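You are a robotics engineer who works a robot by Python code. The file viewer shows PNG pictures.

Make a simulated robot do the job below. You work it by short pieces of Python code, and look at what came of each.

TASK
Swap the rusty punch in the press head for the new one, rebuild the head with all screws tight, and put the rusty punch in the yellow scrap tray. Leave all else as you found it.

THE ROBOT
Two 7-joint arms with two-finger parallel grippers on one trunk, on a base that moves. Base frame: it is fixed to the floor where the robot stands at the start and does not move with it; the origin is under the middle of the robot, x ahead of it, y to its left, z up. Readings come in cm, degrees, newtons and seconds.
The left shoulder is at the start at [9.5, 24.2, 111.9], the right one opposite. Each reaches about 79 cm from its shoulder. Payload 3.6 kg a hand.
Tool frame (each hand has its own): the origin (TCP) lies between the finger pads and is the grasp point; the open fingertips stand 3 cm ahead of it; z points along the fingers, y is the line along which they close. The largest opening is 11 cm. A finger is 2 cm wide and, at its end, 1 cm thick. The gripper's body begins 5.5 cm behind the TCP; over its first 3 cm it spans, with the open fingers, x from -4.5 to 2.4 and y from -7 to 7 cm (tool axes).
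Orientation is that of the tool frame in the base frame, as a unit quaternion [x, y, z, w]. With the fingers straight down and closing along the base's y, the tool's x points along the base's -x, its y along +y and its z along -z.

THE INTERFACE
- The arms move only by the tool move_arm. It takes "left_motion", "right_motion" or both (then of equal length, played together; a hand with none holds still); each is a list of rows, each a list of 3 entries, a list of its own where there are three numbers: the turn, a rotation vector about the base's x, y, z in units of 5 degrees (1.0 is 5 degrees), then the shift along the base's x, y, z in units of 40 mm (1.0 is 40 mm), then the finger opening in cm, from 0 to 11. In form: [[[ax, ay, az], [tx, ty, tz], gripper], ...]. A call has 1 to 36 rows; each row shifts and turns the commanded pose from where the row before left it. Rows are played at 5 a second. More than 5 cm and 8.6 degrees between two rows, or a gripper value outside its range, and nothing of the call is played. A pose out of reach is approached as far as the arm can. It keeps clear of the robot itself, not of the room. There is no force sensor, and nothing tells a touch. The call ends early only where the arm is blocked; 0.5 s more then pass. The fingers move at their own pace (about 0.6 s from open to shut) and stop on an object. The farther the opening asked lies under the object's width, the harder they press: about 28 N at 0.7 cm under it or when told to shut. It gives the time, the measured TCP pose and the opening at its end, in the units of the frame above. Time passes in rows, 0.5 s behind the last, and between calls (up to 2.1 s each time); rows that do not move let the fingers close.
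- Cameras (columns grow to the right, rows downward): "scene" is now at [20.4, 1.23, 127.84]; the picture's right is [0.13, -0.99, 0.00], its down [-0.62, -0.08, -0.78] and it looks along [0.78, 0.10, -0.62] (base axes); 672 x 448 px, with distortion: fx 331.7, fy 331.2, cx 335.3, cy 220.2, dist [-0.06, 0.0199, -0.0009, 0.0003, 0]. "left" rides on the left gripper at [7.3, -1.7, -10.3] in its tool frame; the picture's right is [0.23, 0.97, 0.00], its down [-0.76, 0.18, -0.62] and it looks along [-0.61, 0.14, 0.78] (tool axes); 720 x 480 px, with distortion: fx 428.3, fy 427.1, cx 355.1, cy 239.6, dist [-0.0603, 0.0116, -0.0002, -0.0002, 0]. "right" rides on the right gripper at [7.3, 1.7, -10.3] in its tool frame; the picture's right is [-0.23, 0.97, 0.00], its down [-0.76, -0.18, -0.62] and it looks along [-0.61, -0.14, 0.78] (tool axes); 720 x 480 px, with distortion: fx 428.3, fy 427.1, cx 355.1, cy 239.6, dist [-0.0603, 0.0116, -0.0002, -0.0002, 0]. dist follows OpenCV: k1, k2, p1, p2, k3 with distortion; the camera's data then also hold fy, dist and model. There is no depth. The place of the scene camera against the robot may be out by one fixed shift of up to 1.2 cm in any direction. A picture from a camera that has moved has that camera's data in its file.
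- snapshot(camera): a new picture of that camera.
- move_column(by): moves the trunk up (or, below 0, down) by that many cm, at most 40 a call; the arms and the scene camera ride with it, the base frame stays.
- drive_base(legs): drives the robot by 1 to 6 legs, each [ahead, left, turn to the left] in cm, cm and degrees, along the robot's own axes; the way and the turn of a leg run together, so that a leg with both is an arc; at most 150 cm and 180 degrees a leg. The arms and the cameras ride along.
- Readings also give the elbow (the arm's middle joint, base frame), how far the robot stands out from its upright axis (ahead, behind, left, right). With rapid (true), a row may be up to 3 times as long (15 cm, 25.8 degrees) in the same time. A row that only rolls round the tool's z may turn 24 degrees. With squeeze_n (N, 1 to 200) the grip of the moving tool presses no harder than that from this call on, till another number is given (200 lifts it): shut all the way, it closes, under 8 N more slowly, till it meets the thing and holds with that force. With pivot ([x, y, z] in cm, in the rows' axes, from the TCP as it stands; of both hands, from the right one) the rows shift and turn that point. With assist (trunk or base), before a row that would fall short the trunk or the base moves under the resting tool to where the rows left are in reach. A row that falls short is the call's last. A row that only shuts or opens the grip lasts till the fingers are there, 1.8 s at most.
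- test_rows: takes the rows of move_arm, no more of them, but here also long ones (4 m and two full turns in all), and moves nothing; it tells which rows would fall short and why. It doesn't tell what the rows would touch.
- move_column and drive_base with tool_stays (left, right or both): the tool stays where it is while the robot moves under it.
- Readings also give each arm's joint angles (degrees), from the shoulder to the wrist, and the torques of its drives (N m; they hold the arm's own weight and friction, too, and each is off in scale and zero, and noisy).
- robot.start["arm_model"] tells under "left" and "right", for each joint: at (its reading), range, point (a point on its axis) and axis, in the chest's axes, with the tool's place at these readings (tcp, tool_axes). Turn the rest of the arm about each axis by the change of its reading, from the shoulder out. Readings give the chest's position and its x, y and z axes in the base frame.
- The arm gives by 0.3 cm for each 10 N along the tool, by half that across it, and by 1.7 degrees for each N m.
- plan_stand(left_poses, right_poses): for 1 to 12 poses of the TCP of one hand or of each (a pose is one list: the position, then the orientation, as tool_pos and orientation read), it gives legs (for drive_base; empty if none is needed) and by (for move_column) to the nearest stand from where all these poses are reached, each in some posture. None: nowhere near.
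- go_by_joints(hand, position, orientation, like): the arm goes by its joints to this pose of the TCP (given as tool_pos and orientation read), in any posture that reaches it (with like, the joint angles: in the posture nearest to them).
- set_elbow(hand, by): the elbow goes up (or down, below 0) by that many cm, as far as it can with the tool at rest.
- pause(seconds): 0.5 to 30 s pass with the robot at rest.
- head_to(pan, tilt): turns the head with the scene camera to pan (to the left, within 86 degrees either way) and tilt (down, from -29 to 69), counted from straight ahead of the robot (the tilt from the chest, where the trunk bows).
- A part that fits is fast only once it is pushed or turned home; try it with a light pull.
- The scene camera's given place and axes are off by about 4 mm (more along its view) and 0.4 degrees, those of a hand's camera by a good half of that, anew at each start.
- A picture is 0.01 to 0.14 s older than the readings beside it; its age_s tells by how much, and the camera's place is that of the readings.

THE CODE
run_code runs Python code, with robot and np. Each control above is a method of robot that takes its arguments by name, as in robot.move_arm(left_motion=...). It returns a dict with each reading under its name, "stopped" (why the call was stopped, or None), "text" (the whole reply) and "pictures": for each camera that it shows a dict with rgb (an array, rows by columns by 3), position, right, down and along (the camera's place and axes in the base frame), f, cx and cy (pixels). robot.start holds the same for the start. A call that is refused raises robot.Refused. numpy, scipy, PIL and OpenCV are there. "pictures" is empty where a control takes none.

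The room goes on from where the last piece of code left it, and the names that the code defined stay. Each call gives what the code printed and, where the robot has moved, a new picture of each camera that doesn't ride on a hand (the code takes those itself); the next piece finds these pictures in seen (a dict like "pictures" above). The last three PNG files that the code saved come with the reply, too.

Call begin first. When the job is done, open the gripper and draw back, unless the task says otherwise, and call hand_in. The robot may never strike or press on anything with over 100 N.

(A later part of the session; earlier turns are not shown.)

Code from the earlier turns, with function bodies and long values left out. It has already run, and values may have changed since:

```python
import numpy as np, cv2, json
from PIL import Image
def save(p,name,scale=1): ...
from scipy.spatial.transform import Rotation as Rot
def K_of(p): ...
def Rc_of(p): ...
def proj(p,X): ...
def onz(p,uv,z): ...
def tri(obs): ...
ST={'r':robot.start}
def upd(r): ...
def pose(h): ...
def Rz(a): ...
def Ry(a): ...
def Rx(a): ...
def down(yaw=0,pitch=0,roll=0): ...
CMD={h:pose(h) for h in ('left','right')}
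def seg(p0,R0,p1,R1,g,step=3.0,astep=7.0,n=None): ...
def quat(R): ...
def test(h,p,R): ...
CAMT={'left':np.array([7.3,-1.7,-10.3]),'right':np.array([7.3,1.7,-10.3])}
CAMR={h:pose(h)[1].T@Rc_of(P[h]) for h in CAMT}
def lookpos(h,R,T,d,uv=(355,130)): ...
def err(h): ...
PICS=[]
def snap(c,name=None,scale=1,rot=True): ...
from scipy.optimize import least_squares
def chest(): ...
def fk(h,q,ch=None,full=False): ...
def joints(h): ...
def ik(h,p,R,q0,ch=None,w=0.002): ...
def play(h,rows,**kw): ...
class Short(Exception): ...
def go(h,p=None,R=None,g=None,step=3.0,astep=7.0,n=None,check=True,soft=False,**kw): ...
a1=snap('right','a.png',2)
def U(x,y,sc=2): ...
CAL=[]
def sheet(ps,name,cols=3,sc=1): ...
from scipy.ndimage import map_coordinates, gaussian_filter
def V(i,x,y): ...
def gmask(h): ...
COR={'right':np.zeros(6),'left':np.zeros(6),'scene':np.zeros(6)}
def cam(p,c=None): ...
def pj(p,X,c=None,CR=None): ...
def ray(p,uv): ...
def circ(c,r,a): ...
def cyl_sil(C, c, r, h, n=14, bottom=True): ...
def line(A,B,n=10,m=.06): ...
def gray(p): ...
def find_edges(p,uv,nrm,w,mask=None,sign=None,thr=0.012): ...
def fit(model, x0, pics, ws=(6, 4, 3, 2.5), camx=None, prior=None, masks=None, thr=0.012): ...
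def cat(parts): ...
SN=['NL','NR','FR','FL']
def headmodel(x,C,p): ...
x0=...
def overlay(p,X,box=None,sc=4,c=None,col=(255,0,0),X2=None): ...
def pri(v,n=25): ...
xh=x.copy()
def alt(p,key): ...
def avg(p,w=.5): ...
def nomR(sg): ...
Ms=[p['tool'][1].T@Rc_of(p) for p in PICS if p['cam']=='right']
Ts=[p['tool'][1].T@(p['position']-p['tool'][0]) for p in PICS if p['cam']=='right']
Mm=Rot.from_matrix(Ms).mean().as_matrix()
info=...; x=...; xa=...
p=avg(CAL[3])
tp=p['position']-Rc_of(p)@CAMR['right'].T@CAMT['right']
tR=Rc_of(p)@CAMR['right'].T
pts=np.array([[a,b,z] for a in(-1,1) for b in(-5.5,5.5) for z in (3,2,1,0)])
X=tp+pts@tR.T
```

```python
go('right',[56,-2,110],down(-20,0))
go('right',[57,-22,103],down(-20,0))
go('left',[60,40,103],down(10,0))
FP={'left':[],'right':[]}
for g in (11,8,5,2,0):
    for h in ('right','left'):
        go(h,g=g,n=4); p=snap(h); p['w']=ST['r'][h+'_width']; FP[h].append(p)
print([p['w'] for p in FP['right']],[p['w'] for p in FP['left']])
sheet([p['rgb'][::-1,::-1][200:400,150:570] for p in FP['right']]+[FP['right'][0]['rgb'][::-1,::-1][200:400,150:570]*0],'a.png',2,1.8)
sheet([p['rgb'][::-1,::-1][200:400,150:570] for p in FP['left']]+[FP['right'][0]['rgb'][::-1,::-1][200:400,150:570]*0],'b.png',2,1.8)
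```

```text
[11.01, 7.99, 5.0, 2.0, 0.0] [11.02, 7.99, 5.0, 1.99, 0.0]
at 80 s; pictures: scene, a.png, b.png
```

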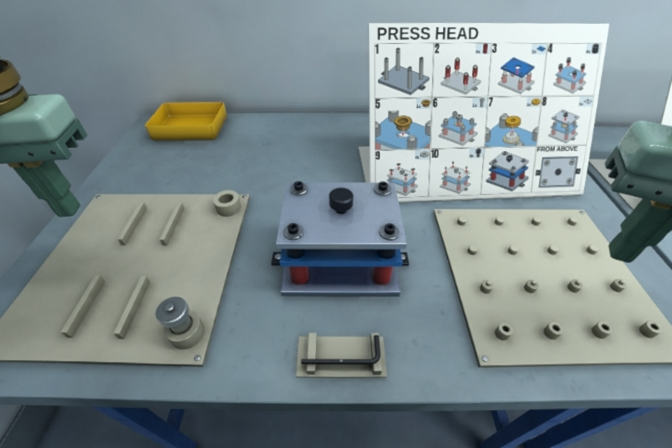

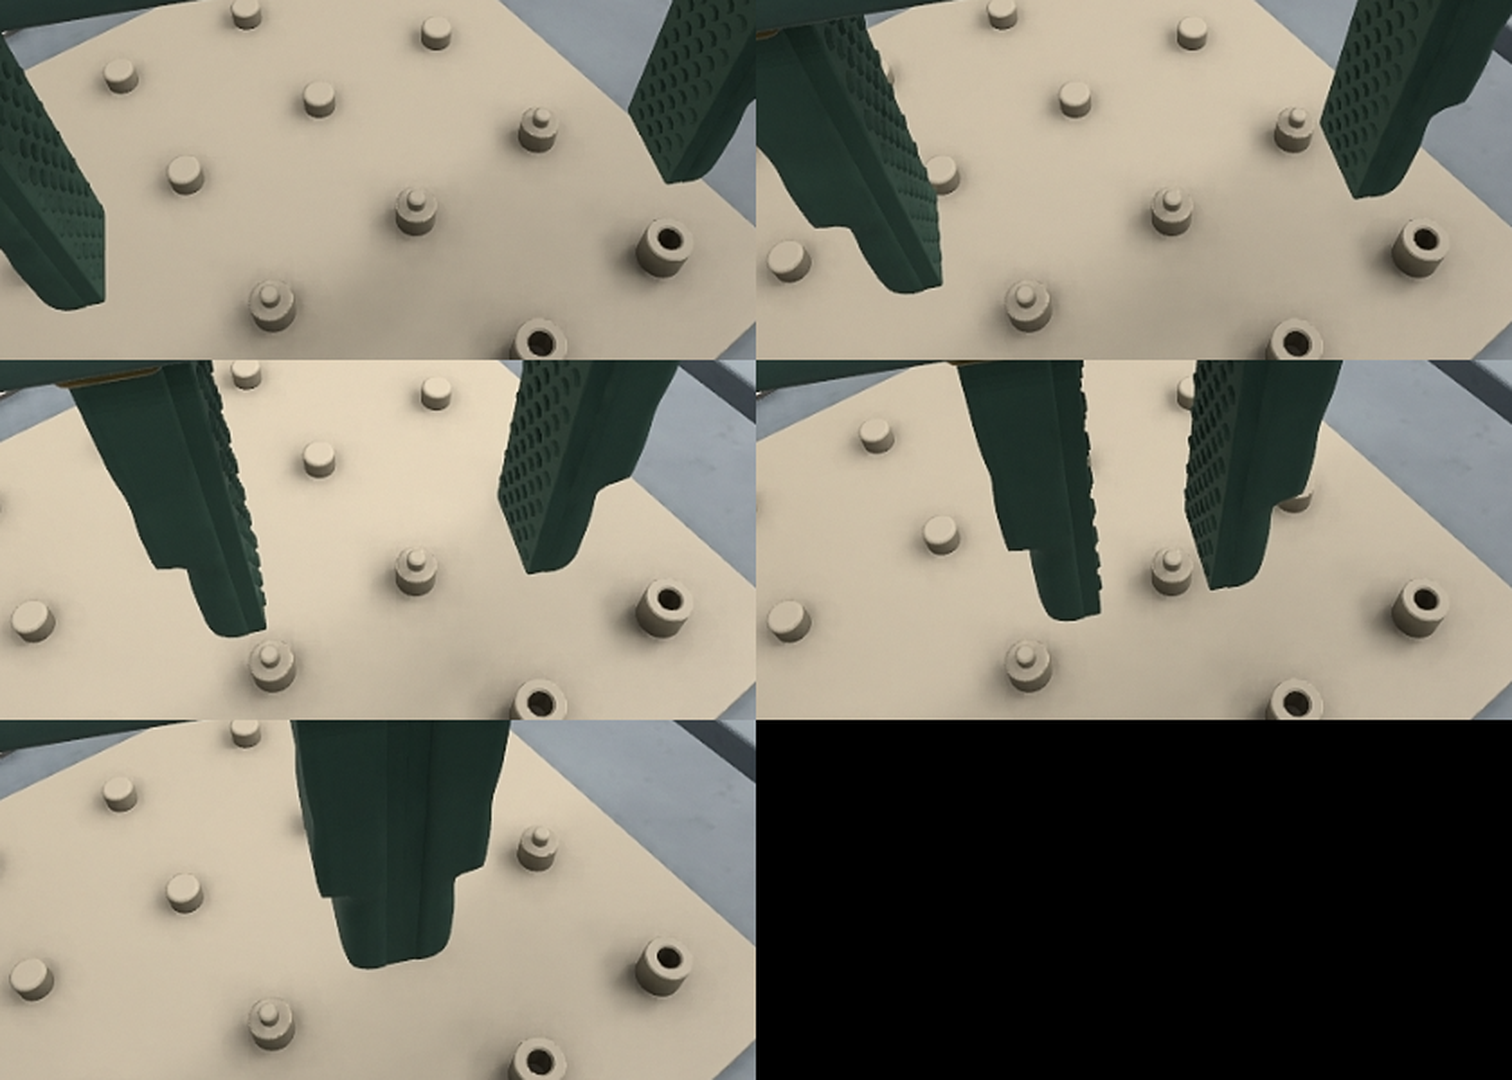

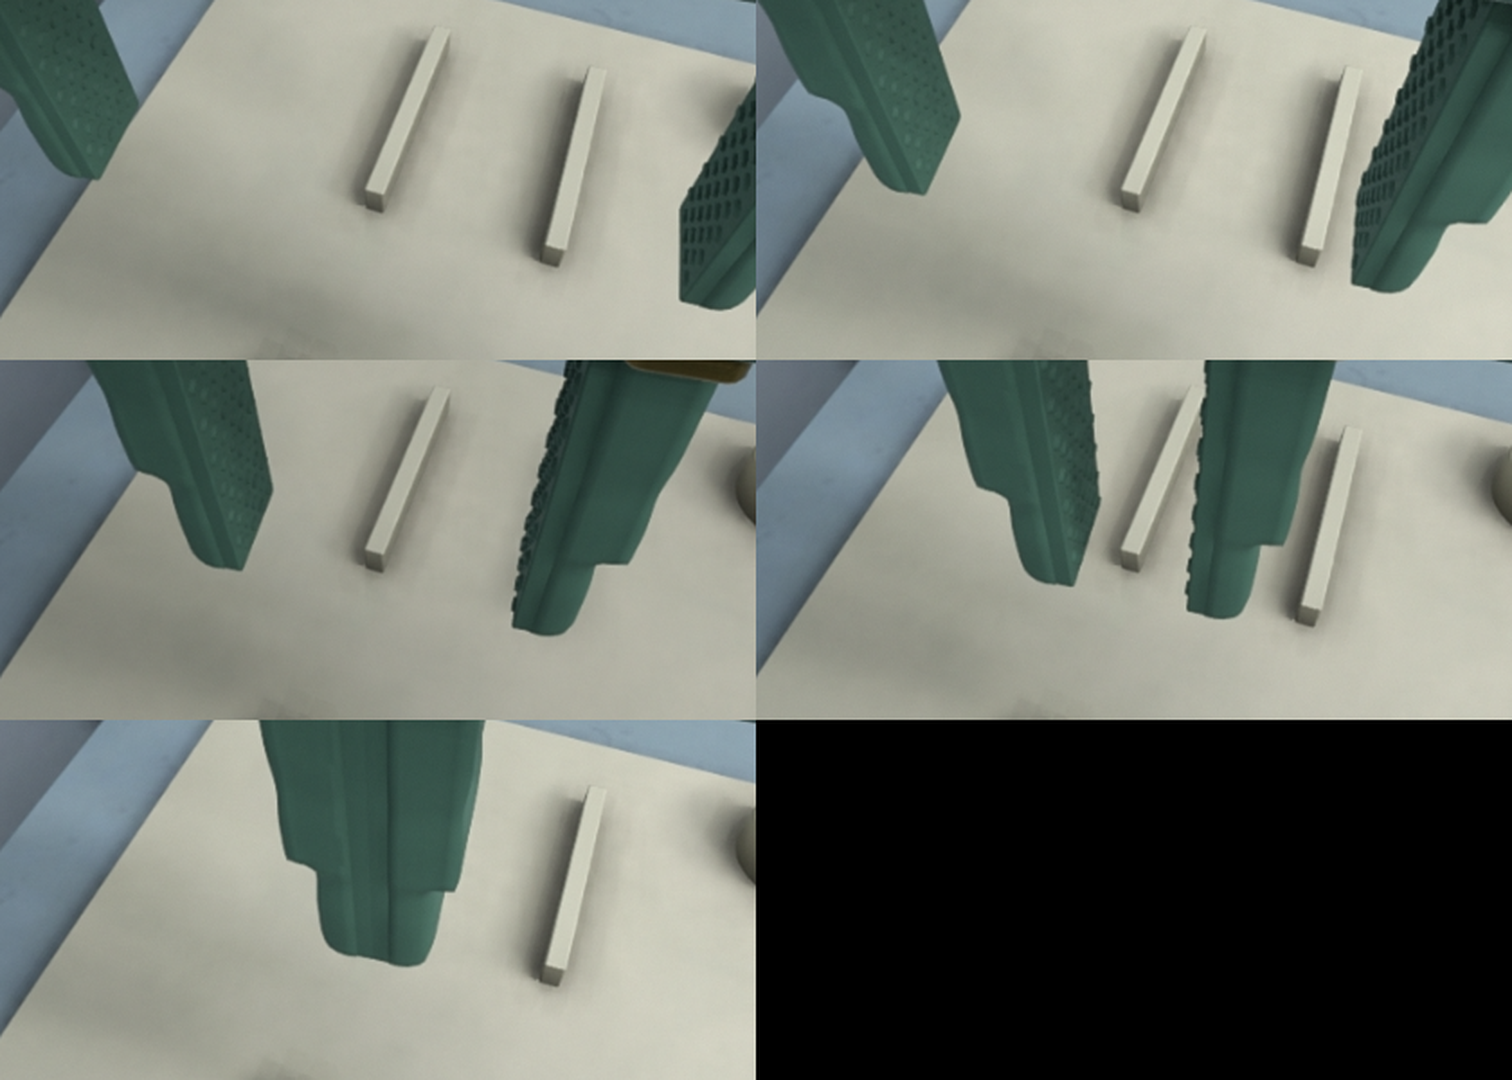

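```python
def Wp(x,y): return U((x%756+.5)/1.8-.5+150,(y%360+.5)/1.8-.5+200,1)
TIP={'right':[(11.01,1,1,105,301),(11.01,-1,1,104,209),(11.01,1,-1,668,184),(11.01,-1,-1,628,110),(8,1,1,942,285),(8,1,-1,1356,198.5),(8,-1,-1,1321,124),(5,1,1,266,629),(5,1,-1,528,573.5),(5,-1,-1,498,497),(2,1,1,1101,613),(2,1,-1,1211,590),(2,-1,-1,1185,511)],
'left':[(11.01,1,1,97,180),(11.01,-1,1,139,104),(11.01,1,-1,680,299),(11.01,-1,-1,680,207),(8,1,1,925,195),(8,-1,1,961,117),(8,1,-1,1352,283),(5,1,1,242,570.5),(5,-1,1,273,490),(5,1,-1,512,626),(2,1,1,1074,586.5),(2,-1,1,1101,503),(2,1,-1,1187,610)]}
CAMR['left']=np.diag([1,-1,1])@CAMR['right']@np.diag([-1,1,1]);CAMT['left']=CAMT['right']*[1,-1,1]
print(CAMR['left'],np.mean([p['tool'][1].T@(p['position']-p['tool'][0]) for p in PICS if p['cam']=='left'],0))
def toolpic(h):
    q={k:FP[h][0][k] for k in ('f','fy','cx','cy','dist','cam')};q['position']=CAMT[h];q['right'],q['down'],q['along']=CAMR[h].T;return q
def tipres(h,c,f):
    T=np.array(TIP[h]);X=np.c_[f[3]+T[:,1]*f[0],T[:,2]*(T[:,0]/2+f[1]),np.full(len(T),f[2])]
    return (pj(toolpic(h),X,c)-np.array([Wp(*t[3:]) for t in T])).ravel()
for h in ('right','left'):
    s=least_squares(lambda z:np.r_[tipres(h,z[:6],z[6:])/.4,z[:3]/.2,z[3:6]/.2,(z[8]-3)/.05,z[9]/.03],np.r_[np.zeros(6),1,0,3,0]);print(h,s.x,np.std(s.fun[:26])*.4)
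pics=[avg(p,.5) for p in CAL+[a1]]
x,info=fit(headmodel,np.r_[xh[:24],.9,0,3,0,np.zeros(6)],pics,ws=(5,4,3,2.5),camx=lambda x,p:x[-6:],prior=lambda x:np.r_[pri(np.r_[x[-6:-3]/.2,x[-3:]/.2,(x[26]-3)/.05,x[27]/.03]*2.),pri(tipres('right',x[-6:],x[24:28])*3)])
print(x,info['med'],np.std(tipres('right',x[-6:],x[24:28])))
```

```text
[[ 0.228 -0.761 -0.607]
 [ 0.974  0.178  0.142]
 [-0.    -0.623  0.782]] [  7.529  -1.654 -10.268]
right [ 0.044  0.098 -0.22  -0.161  0.099 -0.328  0.954  0.085  3.015 -0.001] 0.4306625239808451
left [ 0.038 -0.045  0.26  -0.121 -0.123  0.345  0.956  0.074  2.986  0.003] 0.2650686610532225
[60.013 15.419 60.928 -0.579 72.895  0.146 71.96  16.117 95.7   61.882 13.532 62.594  1.521 70.985  2.023 70.304 14.026 96.887  0.646  0.756 66.436
  7.773 98.372  1.586  0.948  0.117  2.977  0.008  0.012  0.207 -0.38   0.061  0.171 -0.192] 0.24412112727064184 0.5893722662406256
at 80 s; pictures: none, as the robot has not moved
```

```python
COR['right']=x[-6:].copy(); xh=x.copy()
s=least_squares(lambda z:np.r_[tipres('left',z[:6],z[6:])/.4,z[:3]/.2,z[3:6]/.2,(z[8]-3)/.05,z[9]/.03],np.r_[np.zeros(6),1,0,3,0]);COR['left']=s.x[:6]
SC={n:np.r_[xh[9+2*i:11+2*i],xh[17]] for i,n in enumerate(SN)};print(SC)
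def snap(c,name=None,scale=1,settle=True):
    if settle and c!='scene': upd(robot.pause(seconds=0.5))
    r=upd(robot.snapshot(camera=c)); p=r['pictures'][c]; p['cam']=c
    if c!='scene':
        p['tool']=pose(c); p['cmd']=CMD[c]; p['w']=ST['r'][c+'_width']; p=avg(p)
        M=Rc_of(p)@CAMR[c].T; p['tp']=p['position']-M@CAMT[c]; p['tR']=M
    p['all']={h:pose(h) for h in ('left','right')}
    PICS.append(p); p['id']=len(PICS)-1
    if name:
        im=Image.fromarray(p['rgb'][::-1,::-1] if c!='scene' else p['rgb'])
        if scale!=1: im=im.resize((int(im.width*scale),int(im.height*scale)),Image.LANCZOS)
        im.save(name)
    return p
def crop(p,X,half=40,sc=6,gam=1.0,pts=None):
    u=pj(p,X)[0];x0,y0=int(round(u[0]))-half,int(round(u[1]))-half
    pad=np.pad(p['rgb'],((400,400),(400,400),(0,0)));x0=int(np.clip(x0,-400,1000));y0=int(np.clip(y0,-400,800))
    im=pad[y0+400:y0+400+2*half,x0+400:x0+400+2*half]
    im=(255*(im/255.)**gam).astype(np.uint8)
    im=cv2.resize(im,None,fx=sc,fy=sc,interpolation=cv2.INTER_CUBIC)
    if pts is not None:
        for v in pj(p,pts): cv2.circle(im,(int(round((v[0]-x0+.5)*sc-.5)),int(round((v[1]-y0+.5)*sc-.5))),1,(255,0,0),-1)
    p['crop']=(x0,y0,half,sc)
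    return np.ascontiguousarray(im[::-1,::-1]) if p['cam']!='scene' else im
def C2(p,x,y):
    x0,y0,half,sc=p['crop'];n=2*half*sc;x%=n;y%=n
    if p['cam']!='scene': x,y=n-1-x,n-1-y
    return (x0+(x+.5)/sc-.5,y0+(y+.5)/sc-.5)
CALa=[avg(p) for p in CAL]
print(tri([(CALa[2],V(2,584,919)[1]),(CALa[3],V(3,1231,779)[1]),(CALa[4],V(4,394,1201)[1])]))
print(tri([(CALa[2],V(2,501,806)[1]),(CALa[3],V(3,1121,747)[1]),(CALa[4],V(4,298,1243)[1])]))
go('right',g=11,n=2);go('left',g=11,n=2)
go('right',[50,-5,104],down(0,0))
go('right',[50,7.5,104],down(0,0))
go('right',[49.5,7.5,94],down(-10,0));k1=snap('right')
go('right',[50,9,97],down(-90,0),astep=8.4)
go('right',[49.5,12,93.5],down(-80,15),astep=8.4);k2=snap('right')
sheet([crop(k1,[50,7,88],150,3,.6),crop(k2,[50,8,88],150,3,.6)],'a.png',2)
```

```text
{'NL': array([61.882, 13.532, 96.887]), 'NR': array([62.594,  1.521, 96.887]), 'FR': array([70.985,  2.023, 96.887]), 'FL': array([70.304, 14.026, 96.887])}
(array([49.261, 11.54 , 87.019]), [0.11, 0.177, 0.089])
(array([53.037,  2.595, 86.869]), [0.232, 0.155, 0.328])
at 92 s; pictures: scene, a.png
```

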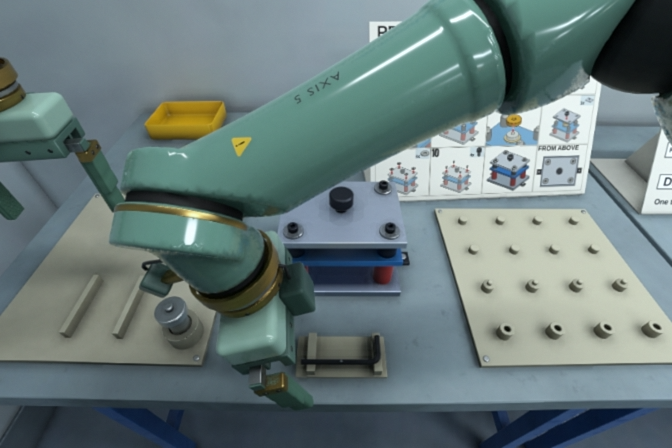

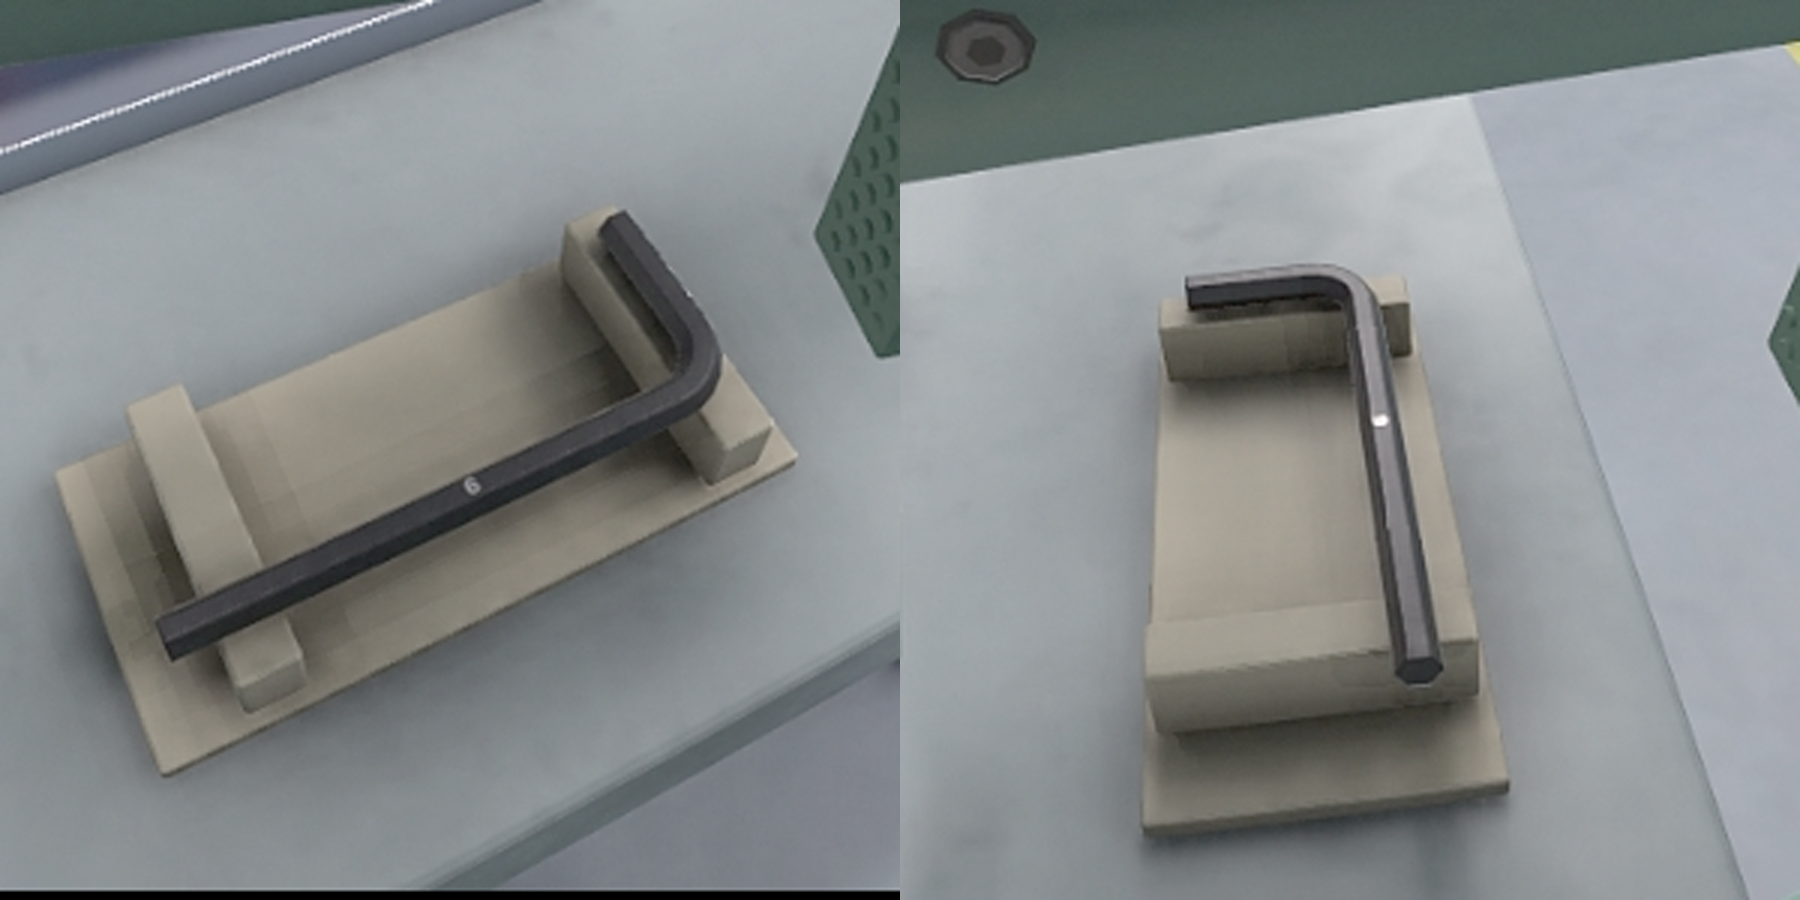

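```python
KP={}
for n,a,b in [('long end top',(162,624),(1419,656)),('6',(472,485),(1380,420)),('short end top',(619,215),(1186,281)),('bar L near top out',(237,683),(1479,636)),('bar L far top out',(129,408),(1145,672)),('bar L far top in',(181,386),(1148,626)),('base NL',(165,771),(1508,783)),('base FL',(55,471),(1143,828)),('bar R near top in',(725,447),(1410,296)),('bar R near bot in',(715,484),(1412,352)),('bar R far top in',(567,229),(1162,327))]:
    KP[n],e=tri([(k1,C2(k1,*a)),(k2,C2(k2,*b))]);print(n,KP[n],e)
def hexprism(A,B,up,af):
    A=np.array(A);B=np.array(B);d=(B-A)/np.linalg.norm(B-A);up=up-d*(up@d);up/=np.linalg.norm(up);s=np.cross(d,up);r=af/np.sqrt(3)
    return [(A+r*(np.cos(a)*s+np.sin(a)*up),B+r*(np.cos(a)*s+np.sin(a)*up)) for a in np.radians(np.arange(6)*60)]
def prism_sil(C,A,B,up,af,n=8,m=.05):
    E=hexprism(A,B,up,af);M=(np.array(A)+B)/2;d=np.array(B)-A;side=np.cross(d,M-C);side/=np.linalg.norm(side);v=np.cross(side,d);v/=np.linalg.norm(v)
    sc=[((e[0]-C)@side)/abs((e[0]-C)@v) for e in E];e1=E[int(np.argmin(sc))];e2=E[int(np.argmax(sc))]
    l1=line(e1[0],e1[1],n,m);l2=line(e2[1],e2[0],n,m);return np.vstack([l1[0],l2[0]]),np.vstack([l1[1],l2[1]])
def keyframe_pts(O,Rk,L,S):
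    # key frame: origin at the crossing of the axes, x toward the long end, z toward the short tip
    return O+Rk[:,0]*1.3,O+Rk[:,0]*L,O+Rk[:,2]*1.3,O+Rk[:,2]*S
def keymodel0(x,C,p):
    a=np.radians(x[3]);ex=np.array([-np.sin(a),np.cos(a),0]);ez=np.array([np.cos(a),np.sin(a),0]);Rk=np.c_[ex,np.cross(ez,ex),ez]
    A,B,A2,B2=keyframe_pts(x[:3],Rk,9,3.3);up=np.array([0,0,1.])
    return cat([(prism_sil(C,A,B,up,x[4],14),0),(prism_sil(C,A2,B2,up,x[4],6),0)])
xk,info=fit(keymodel0,[49.8,2.45,86.9,3.5,.6],[k1,k2,CALa[2],CALa[3],CALa[4]],ws=(5,4,3,2));print(xk,info['med'])
sheet([crop(p,[50,7,88],150,3,.6,keymodel0(xk,cam(p)[0],p)[0]) for p in (k1,k2)],'a.png',2)
```

```text
long end top [49.261 11.506 87.509] [0.083, 0.083]
6 [49.516  6.846 87.484] [0.044, 0.044]
short end top [52.973  2.579 87.418] [0.02, 0.02]
bar L near top out [48.356 10.822 86.917] [0.054, 0.054]
bar L far top out [53.036 11.024 86.848] [0.0, 0.0]
bar L far top in [53.093 10.176 86.812] [0.02, 0.02]
base NL [48.1   12.173 85.315] [0.052, 0.052]
base FL [53.22  12.5   85.343] [0.044, 0.044]
bar R near top in [48.771  3.01  87.013] [0.035, 0.035]
bar R near bot in [48.79   2.849 85.498] [0.047, 0.047]
bar R far top in [53.435  3.252 86.852] [0.012, 0.012]
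[49.721  2.384 86.924  3.355  0.585] 0.16111212950076426
at 92 s; pictures: a.png
```

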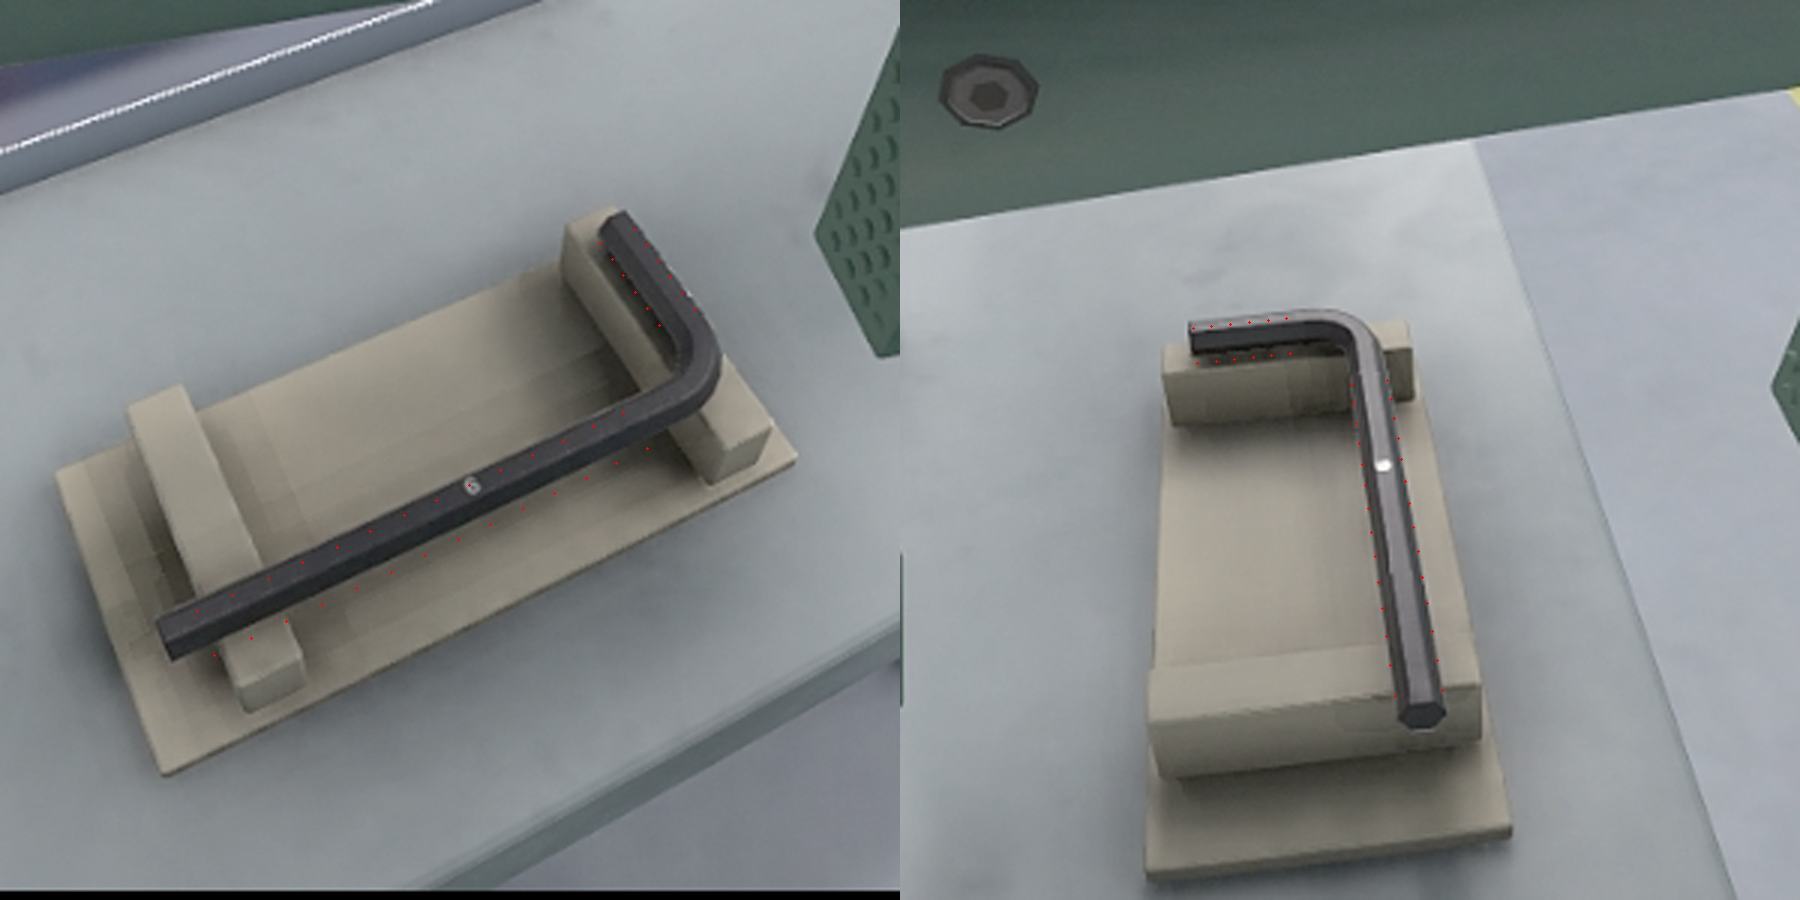

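```python
xk,info=fit(keymodel0,[49.8,2.45,87.17,3.4,.6],[k1,k2],ws=(4,3,2));print(xk,info['med'])
go('right',[50,8,104],down(-80,0))
SP={}
for n in SN:
    R=down(-80,0);SP[n]=[]
    p=SC[n]-R@np.array([3.0,0,0]);p[2]=102.8
    go('right',p,R);SP[n].append(snap('right'))
sheet([crop(SP[n][0],SC[n],45,8,.55,circ(SC[n],.65,np.linspace(0,6.28,24))) for n in SN],'a.png',2)
```

```text
[49.737  2.494 87.295  3.352  0.567] 0.14516566278667767
at 100 s; pictures: scene, a.png
```

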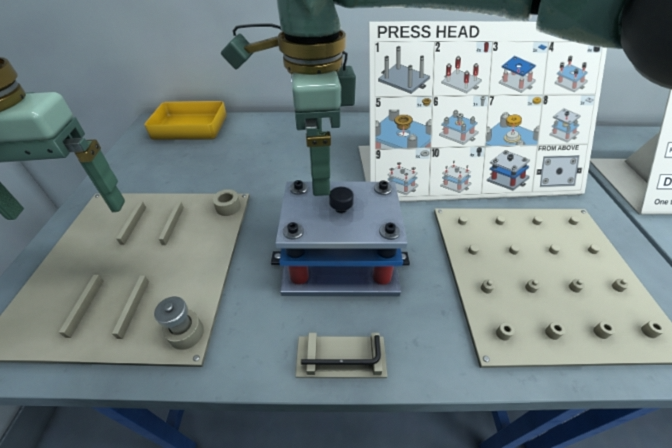

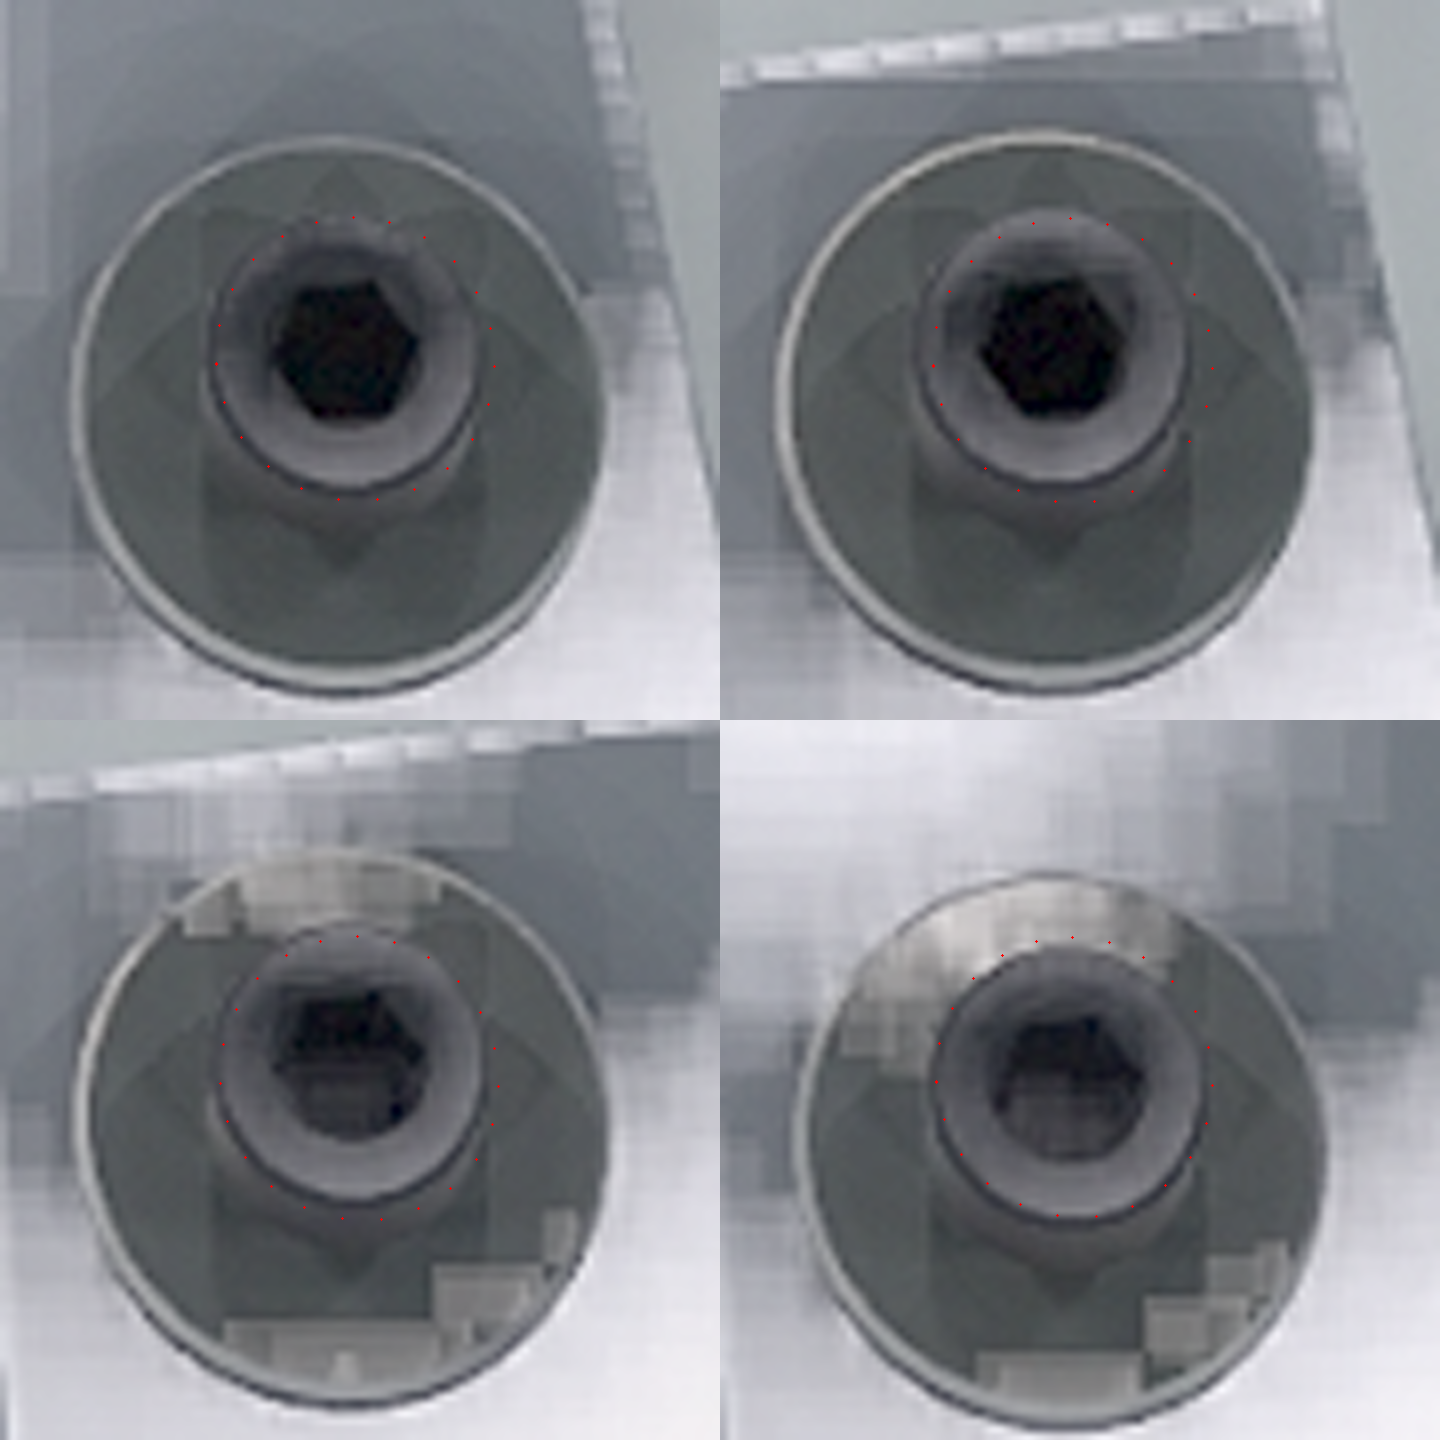

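```python
def rect(p,c,half=1.6,res=0.01,gam=.55):
    # top-down view on the plane z=c[2]; up = +x, left = +y
    t=np.arange(-half,half,res)+res/2;A,B=np.meshgrid(-t,-t,indexing='ij');X=np.c_[c[0]+A.ravel(),c[1]+B.ravel(),np.full(A.size,c[2])]
    uv=pj(p,X).astype(np.float32);n=len(t)
    im=cv2.remap(np.ascontiguousarray(p['rgb']),uv[:,0].reshape(n,n),uv[:,1].reshape(n,n),cv2.INTER_CUBIC)
    return (255*(im/255.)**gam).astype(np.uint8)
def rpt(c,X,half=1.6,res=.01): return (int(round((half-(X[1]-c[1]))/res-.5)),int(round((half-(X[0]-c[0]))/res-.5)))
def samp(p,X):
    g=gray(p);uv=pj(p,X);return np.sqrt(np.clip(map_coordinates(g.mean(-1),[uv[:,1],uv[:,0]],order=1,mode='nearest'),0,1))
def hexpts(c,ang,af,n=5,span=.75):
    out=[]
    for k in range(6):
        a=np.radians(ang+30+60*k);nr=np.array([np.cos(a),np.sin(a),0]);t=np.array([-nr[1],nr[0],0])
        out+= [np.array(c)+nr*af/2+t*s*.6/np.sqrt(3)/2 for s in np.linspace(-span,span,n)]
    return np.array(out)
def hexfit(p,c,rad=.16):
    from scipy.optimize import minimize
    def sc(z):
        cc=np.array([z[0],z[1],c[2]]);d=samp(p,hexpts(cc,z[2]*100,.62+.09,7,.95))-samp(p,hexpts(cc,z[2]*100,.62-.09,7,.95))
        return -np.mean(np.tanh(d/.12))
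    best=min(((sc([c[0]+a,c[1]+b,g/100]),[c[0]+a,c[1]+b,g/100]) for a in np.arange(-rad,rad+.01,.04) for b in np.arange(-rad,rad+.01,.04) for g in range(0,60,12)),key=lambda t:t[0])
    z=np.array(best[1]);s=minimize(sc,z,method='Nelder-Mead',options=dict(initial_simplex=np.vstack([z,z+np.eye(3)*.03]),xatol=1e-3,fatol=1e-4))
    return np.array([s.x[0],s.x[1],c[2]]),(s.x[2]*100+30)%60-30,-s.fun
def showhex(p,c,ang,half=1.0,res=.005):
    im=rect(p,c,half,res)
    for k in range(6):
        a=np.radians(ang+60*k);cv2.circle(im,rpt(c,c+.358*np.array([np.cos(a),np.sin(a),0]),half,res),2,(255,0,0),-1)
    for X in circ(c,.65,np.linspace(0,6.28,24)): cv2.circle(im,rpt(c,X,half,res),1,(0,255,0),-1)
    return im
ims=[]
for n in SN:
    c,a,q=hexfit(SP[n][0],SC[n]);print(n,c-SC[n],a,q);ims.append(showhex(SP[n][0],c,a))
sheet(ims,'a.png',4)
```

```text
NL [ 0.045 -0.015  0.   ] 3.315658433722291 0.855188339146778
NR [ 0.085 -0.047  0.   ] 4.462021097359624 0.8810173892903108
FR [ 0.032 -0.045  0.   ] 3.739114007559344 0.794147768734174
FL [0.036 0.078 0.   ] 4.673320113317793 0.7080644094281243
at 100 s; pictures: a.png
```

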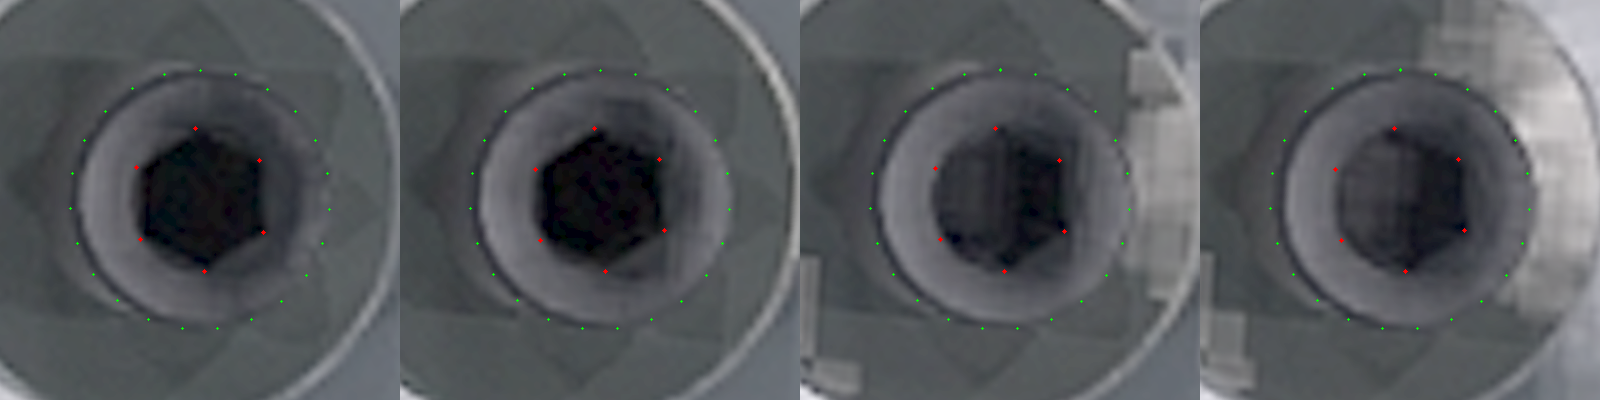

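```python
def sync(h):
    p=snap(h); CMD[h]=(p['tp'].copy(),p['tR'].copy()); return p
def pgo(h,p,R,g=None,it=2,tol=.04,**kw):
    go(h,p,R,g,**kw)
    for i in range(it):
        q=sync(h)
        if np.linalg.norm(q['tp']-p)<tol and np.linalg.norm(Rot.from_matrix(q['tR']@R.T).as_rotvec(degrees=True))<.25: CMD[h]=(np.array(p,float),R); return q
        go(h,p,R,n=1)
    return snap(h)
def tq(h): return np.array(ST['r'][h+'_joint torques'])
R=down(-90,0);c=SC['NR']
go('right',[c[0],c[1],103],R,g=3.0)
q=pgo('right',np.array([c[0],c[1],100.6]),R);print(q['tp'],hexfit(q,c))
q2=pgo('right',np.array([c[0],c[1],99.3]),R);print(q2['tp'],hexfit(q2,c))
sheet([crop(q,c,80,4,.7),crop(q2,c,80,4,.7)],'a.png',2)
```

```text
[ 62.669   1.541 100.627] (array([62.634,  1.463, 96.887]), np.float64(-19.31103793482154), np.float64(0.6867640693979727))
[62.599  1.54  99.362] (array([62.562,  1.469, 96.887]), np.float64(6.256761345960939), np.float64(0.7225439914122829))
at 108 s; pictures: scene, a.png
```

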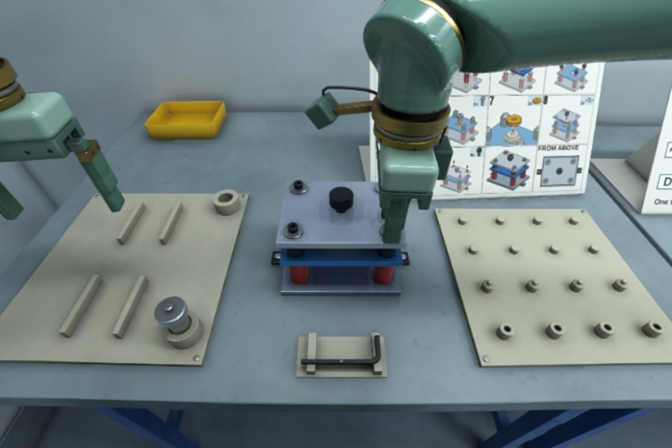

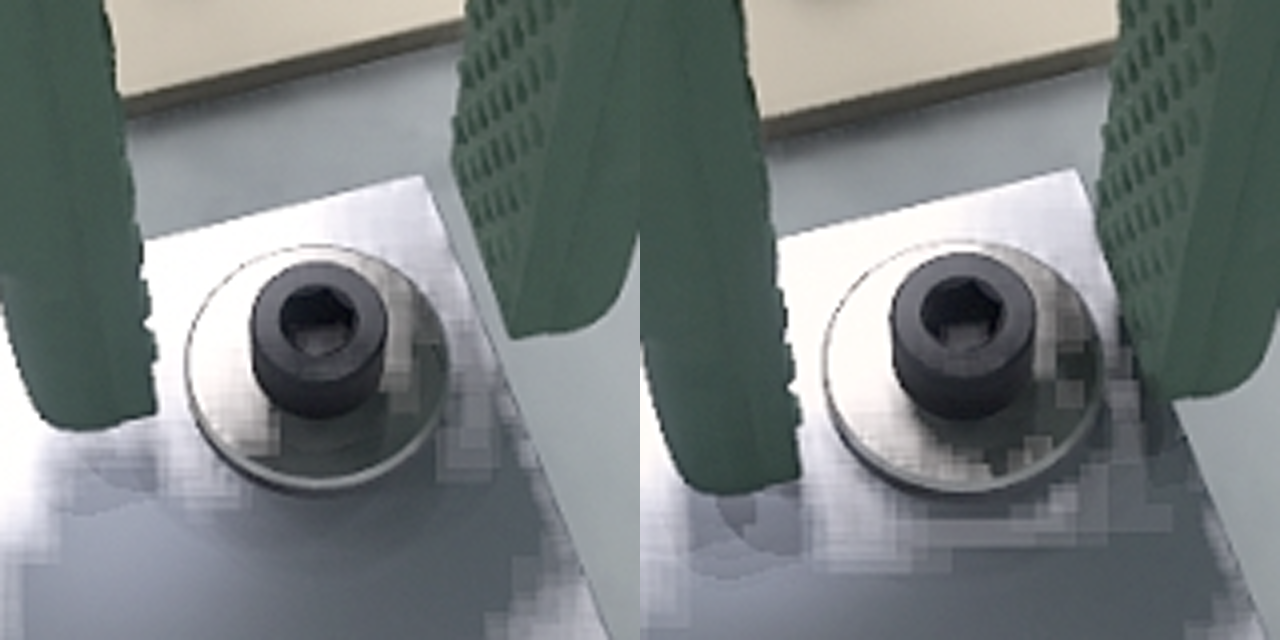

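```python
print(tq('right'))
go('right',g=0,n=1);print(ST['r']['right_width'],tq('right'),pose('right')[0])
for y in (-87,-84,-80,-75,-70,-60):
    go('right',R=down(y),n=2);print(y,err('right')[1],ST['r']['right_width'],tq('right'))
go('right',g=3,n=3)
go('right',R=down(-90))
q3=snap('right');print(hexfit(q3,c))
sheet([crop(q2,c,40,8,.7),crop(q3,c,40,8,.7)],'a.png',2)
```

```text
[14.49  0.29  6.62 -2.33  0.01 -0.04  0.02]
1.22 [14.41  0.55  6.44 -2.49 -0.08 -0.11  0.02] [62.59  1.49 99.47]
-87 [0.162 0.004 0.079] 1.22 [15.77  0.64  6.83 -3.25 -0.39 -0.31 -0.08]
-84 [ 0.17  -0.153  0.162] 1.22 [15.18  0.69  7.08 -3.43 -0.38 -0.27 -0.07]
-80 [ 0.176 -0.147 -0.022] 1.22 [15.83  1.32  6.96 -3.13 -0.47 -0.39 -0.06]
-75 [ 0.342 -0.118  0.114] 1.2 [14.75  1.16  6.28 -3.09 -0.27 -0.31  0.  ]
-70 [ 0.188 -0.131  0.11 ] 1.2 [15.51  0.67  7.14 -3.39 -0.5  -0.38 -0.05]
-60 [ 0.24  -0.271 -0.001] 1.17 [15.67  0.47  7.11 -3.5  -0.4  -0.34 -0.07]
(array([62.552,  1.361, 96.887]), np.float64(3.334473701495881), np.float64(0.6718532259045699))
at 115 s; pictures: scene, a.png
```

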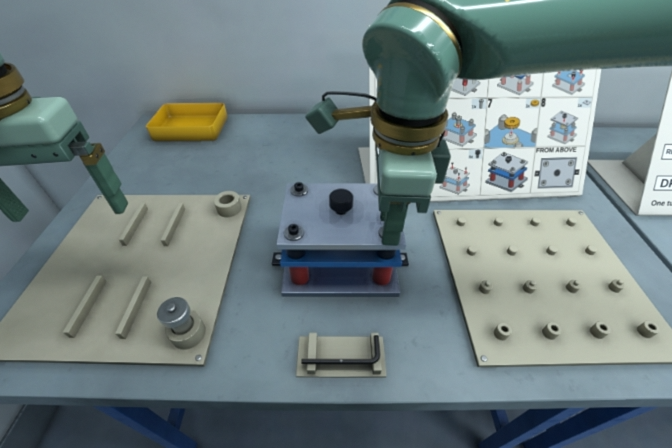

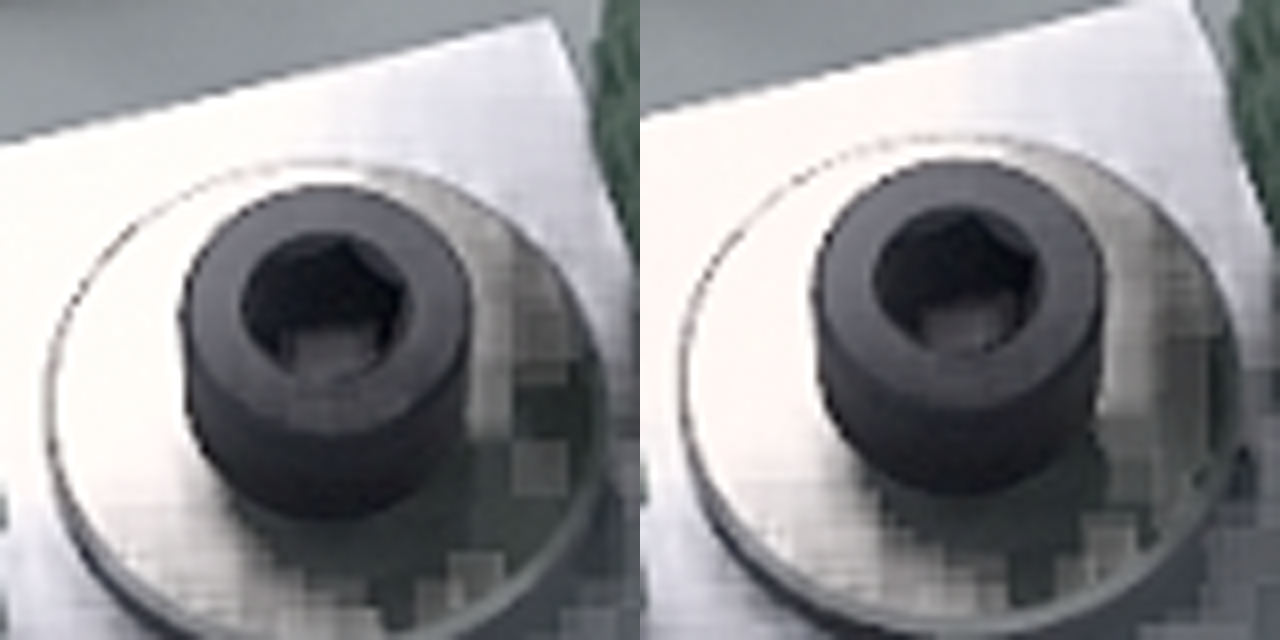

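```python
go('right',[62.6,1.5,108]);go('right',[52,-24,108],down(-100,0),g=11)
go('left',[58,28,109],down(0,0),g=11)
CL=[]
for yaw,pt,rl,d,uv in [(0,0,0,24,(355,130)),(0,0,0,31,(355,70)),(0,25,0,28,(355,130)),(-30,0,-15,26,(355,130)),(-60,0,0,24,(355,130)),(-100,0,0,25,(355,120)),(-100,20,0,27,(355,130)),(-150,0,0,24,(355,130)),(-200,0,0,24,(355,130))]:
    R=down(yaw,pt,rl); p=lookpos('left',R,[66.4,7.8,96],d,uv)
    low=min((p+R@np.array([0,s*6.5,3]))[2] for s in (1,-1))
    if low<101.5: p=p+[0,0,101.5-low]
    try:
        go('left',p,R,astep=8.4); CL.append(sync('left')); print(yaw,p,joints('left'))
    except Short as e: print('skip',str(e)[:200])
sheet(CL,'a.png',3,.66)
x,info=fit(lambda x,C,p:headmodel(xh,C,p),np.r_[xh[24:28],COR['left']],CL,ws=(6,5,4,3,2.5),camx=lambda x,p:x[-6:],prior=lambda x:np.r_[pri(np.r_[x[-6:-3]/.2,x[-3:]/.2,(x[2]-3)/.05,x[3]/.03]*2.),pri(tipres('left',x[-6:],x[0:4])*3)])
print(x,info['med'],np.std(tipres('left',x[-6:],x[0:4])))
x2,info=fit(headmodel,np.r_[xh[:28],COR['left']],CL,ws=(6,5,4,3,2.5),camx=lambda x,p:x[-6:],prior=lambda x:np.r_[pri(np.r_[x[-6:-3]/.2,x[-3:]/.2,(x[26]-3)/.05,x[27]/.03]*2.),pri(tipres('left',x[-6:],x[24:28])*3)])
print(x2,x2[:24]-xh[:24],info['med'],np.std(tipres('left',x2[-6:],x2[24:28])))
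```

```text
0 [ 64.179   7.305 107.584] [ 126.3    6.9  -92.9   80.3  151.2 -115.1  107.9]
0 [ 64.97    7.489 115.349] [ 133.     3.7  -93.4   68.2  162.9 -124.4  105.7]
0 [ 56.503   6.932 108.193] [ 134.1   11.6  -92.8  114.6  126.7 -101.4  130.4]
-30 [ 65.192  11.745 109.128] [ 116.6   17.3  -82.7   79.8  154.7 -118.1   72.9]
-60 [ 64.861   9.476 107.584] [ 115.2   10.   -81.    82.   147.7 -128.9   56.9]
-100 [ 66.303   9.983 108.715] [ 112.6    8.1  -74.9   76.8  149.8 -138.7   20.1]
-100 [ 67.045  15.921 108.289] [ 100.4   22.5  -60.1   84.5  146.5 -130.6    9.1]
-150 [ 68.076   9.339 107.584] [ 110.1    5.   -73.    71.2  146.5 -140.8  -31.6]
-200 [ 68.657   7.505 107.584] [ 109.9    0.9  -71.    66.2  146.2 -143.4  -81.1]
[ 0.958  0.094  2.978  0.066  0.029 -0.043  0.135 -0.004 -0.026  0.325] 0.3018791686001242 0.3659585323747352
[59.993 15.361 60.877 -0.571 72.819  0.115 71.895 15.969 95.772 61.947 13.477 62.554  1.52  70.937  1.985 70.262 13.948 96.934  0.637  0.741 66.423
  7.737 98.402  1.579  0.956  0.08   2.999  0.003  0.058 -0.035  0.244 -0.075 -0.188  0.292] [-0.02  -0.058 -0.051  0.008 -0.076 -0.031 -0.065 -0.148  0.072  0.065 -0.055 -0.039 -0.001 -0.048 -0.038 -0.041 -0.079  0.047 -0.009 -0.014 -0.013
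 -0.036  0.029 -0.007] 0.25222241540661733 0.2919955971956633
at 139 s; pictures: scene, a.png
```

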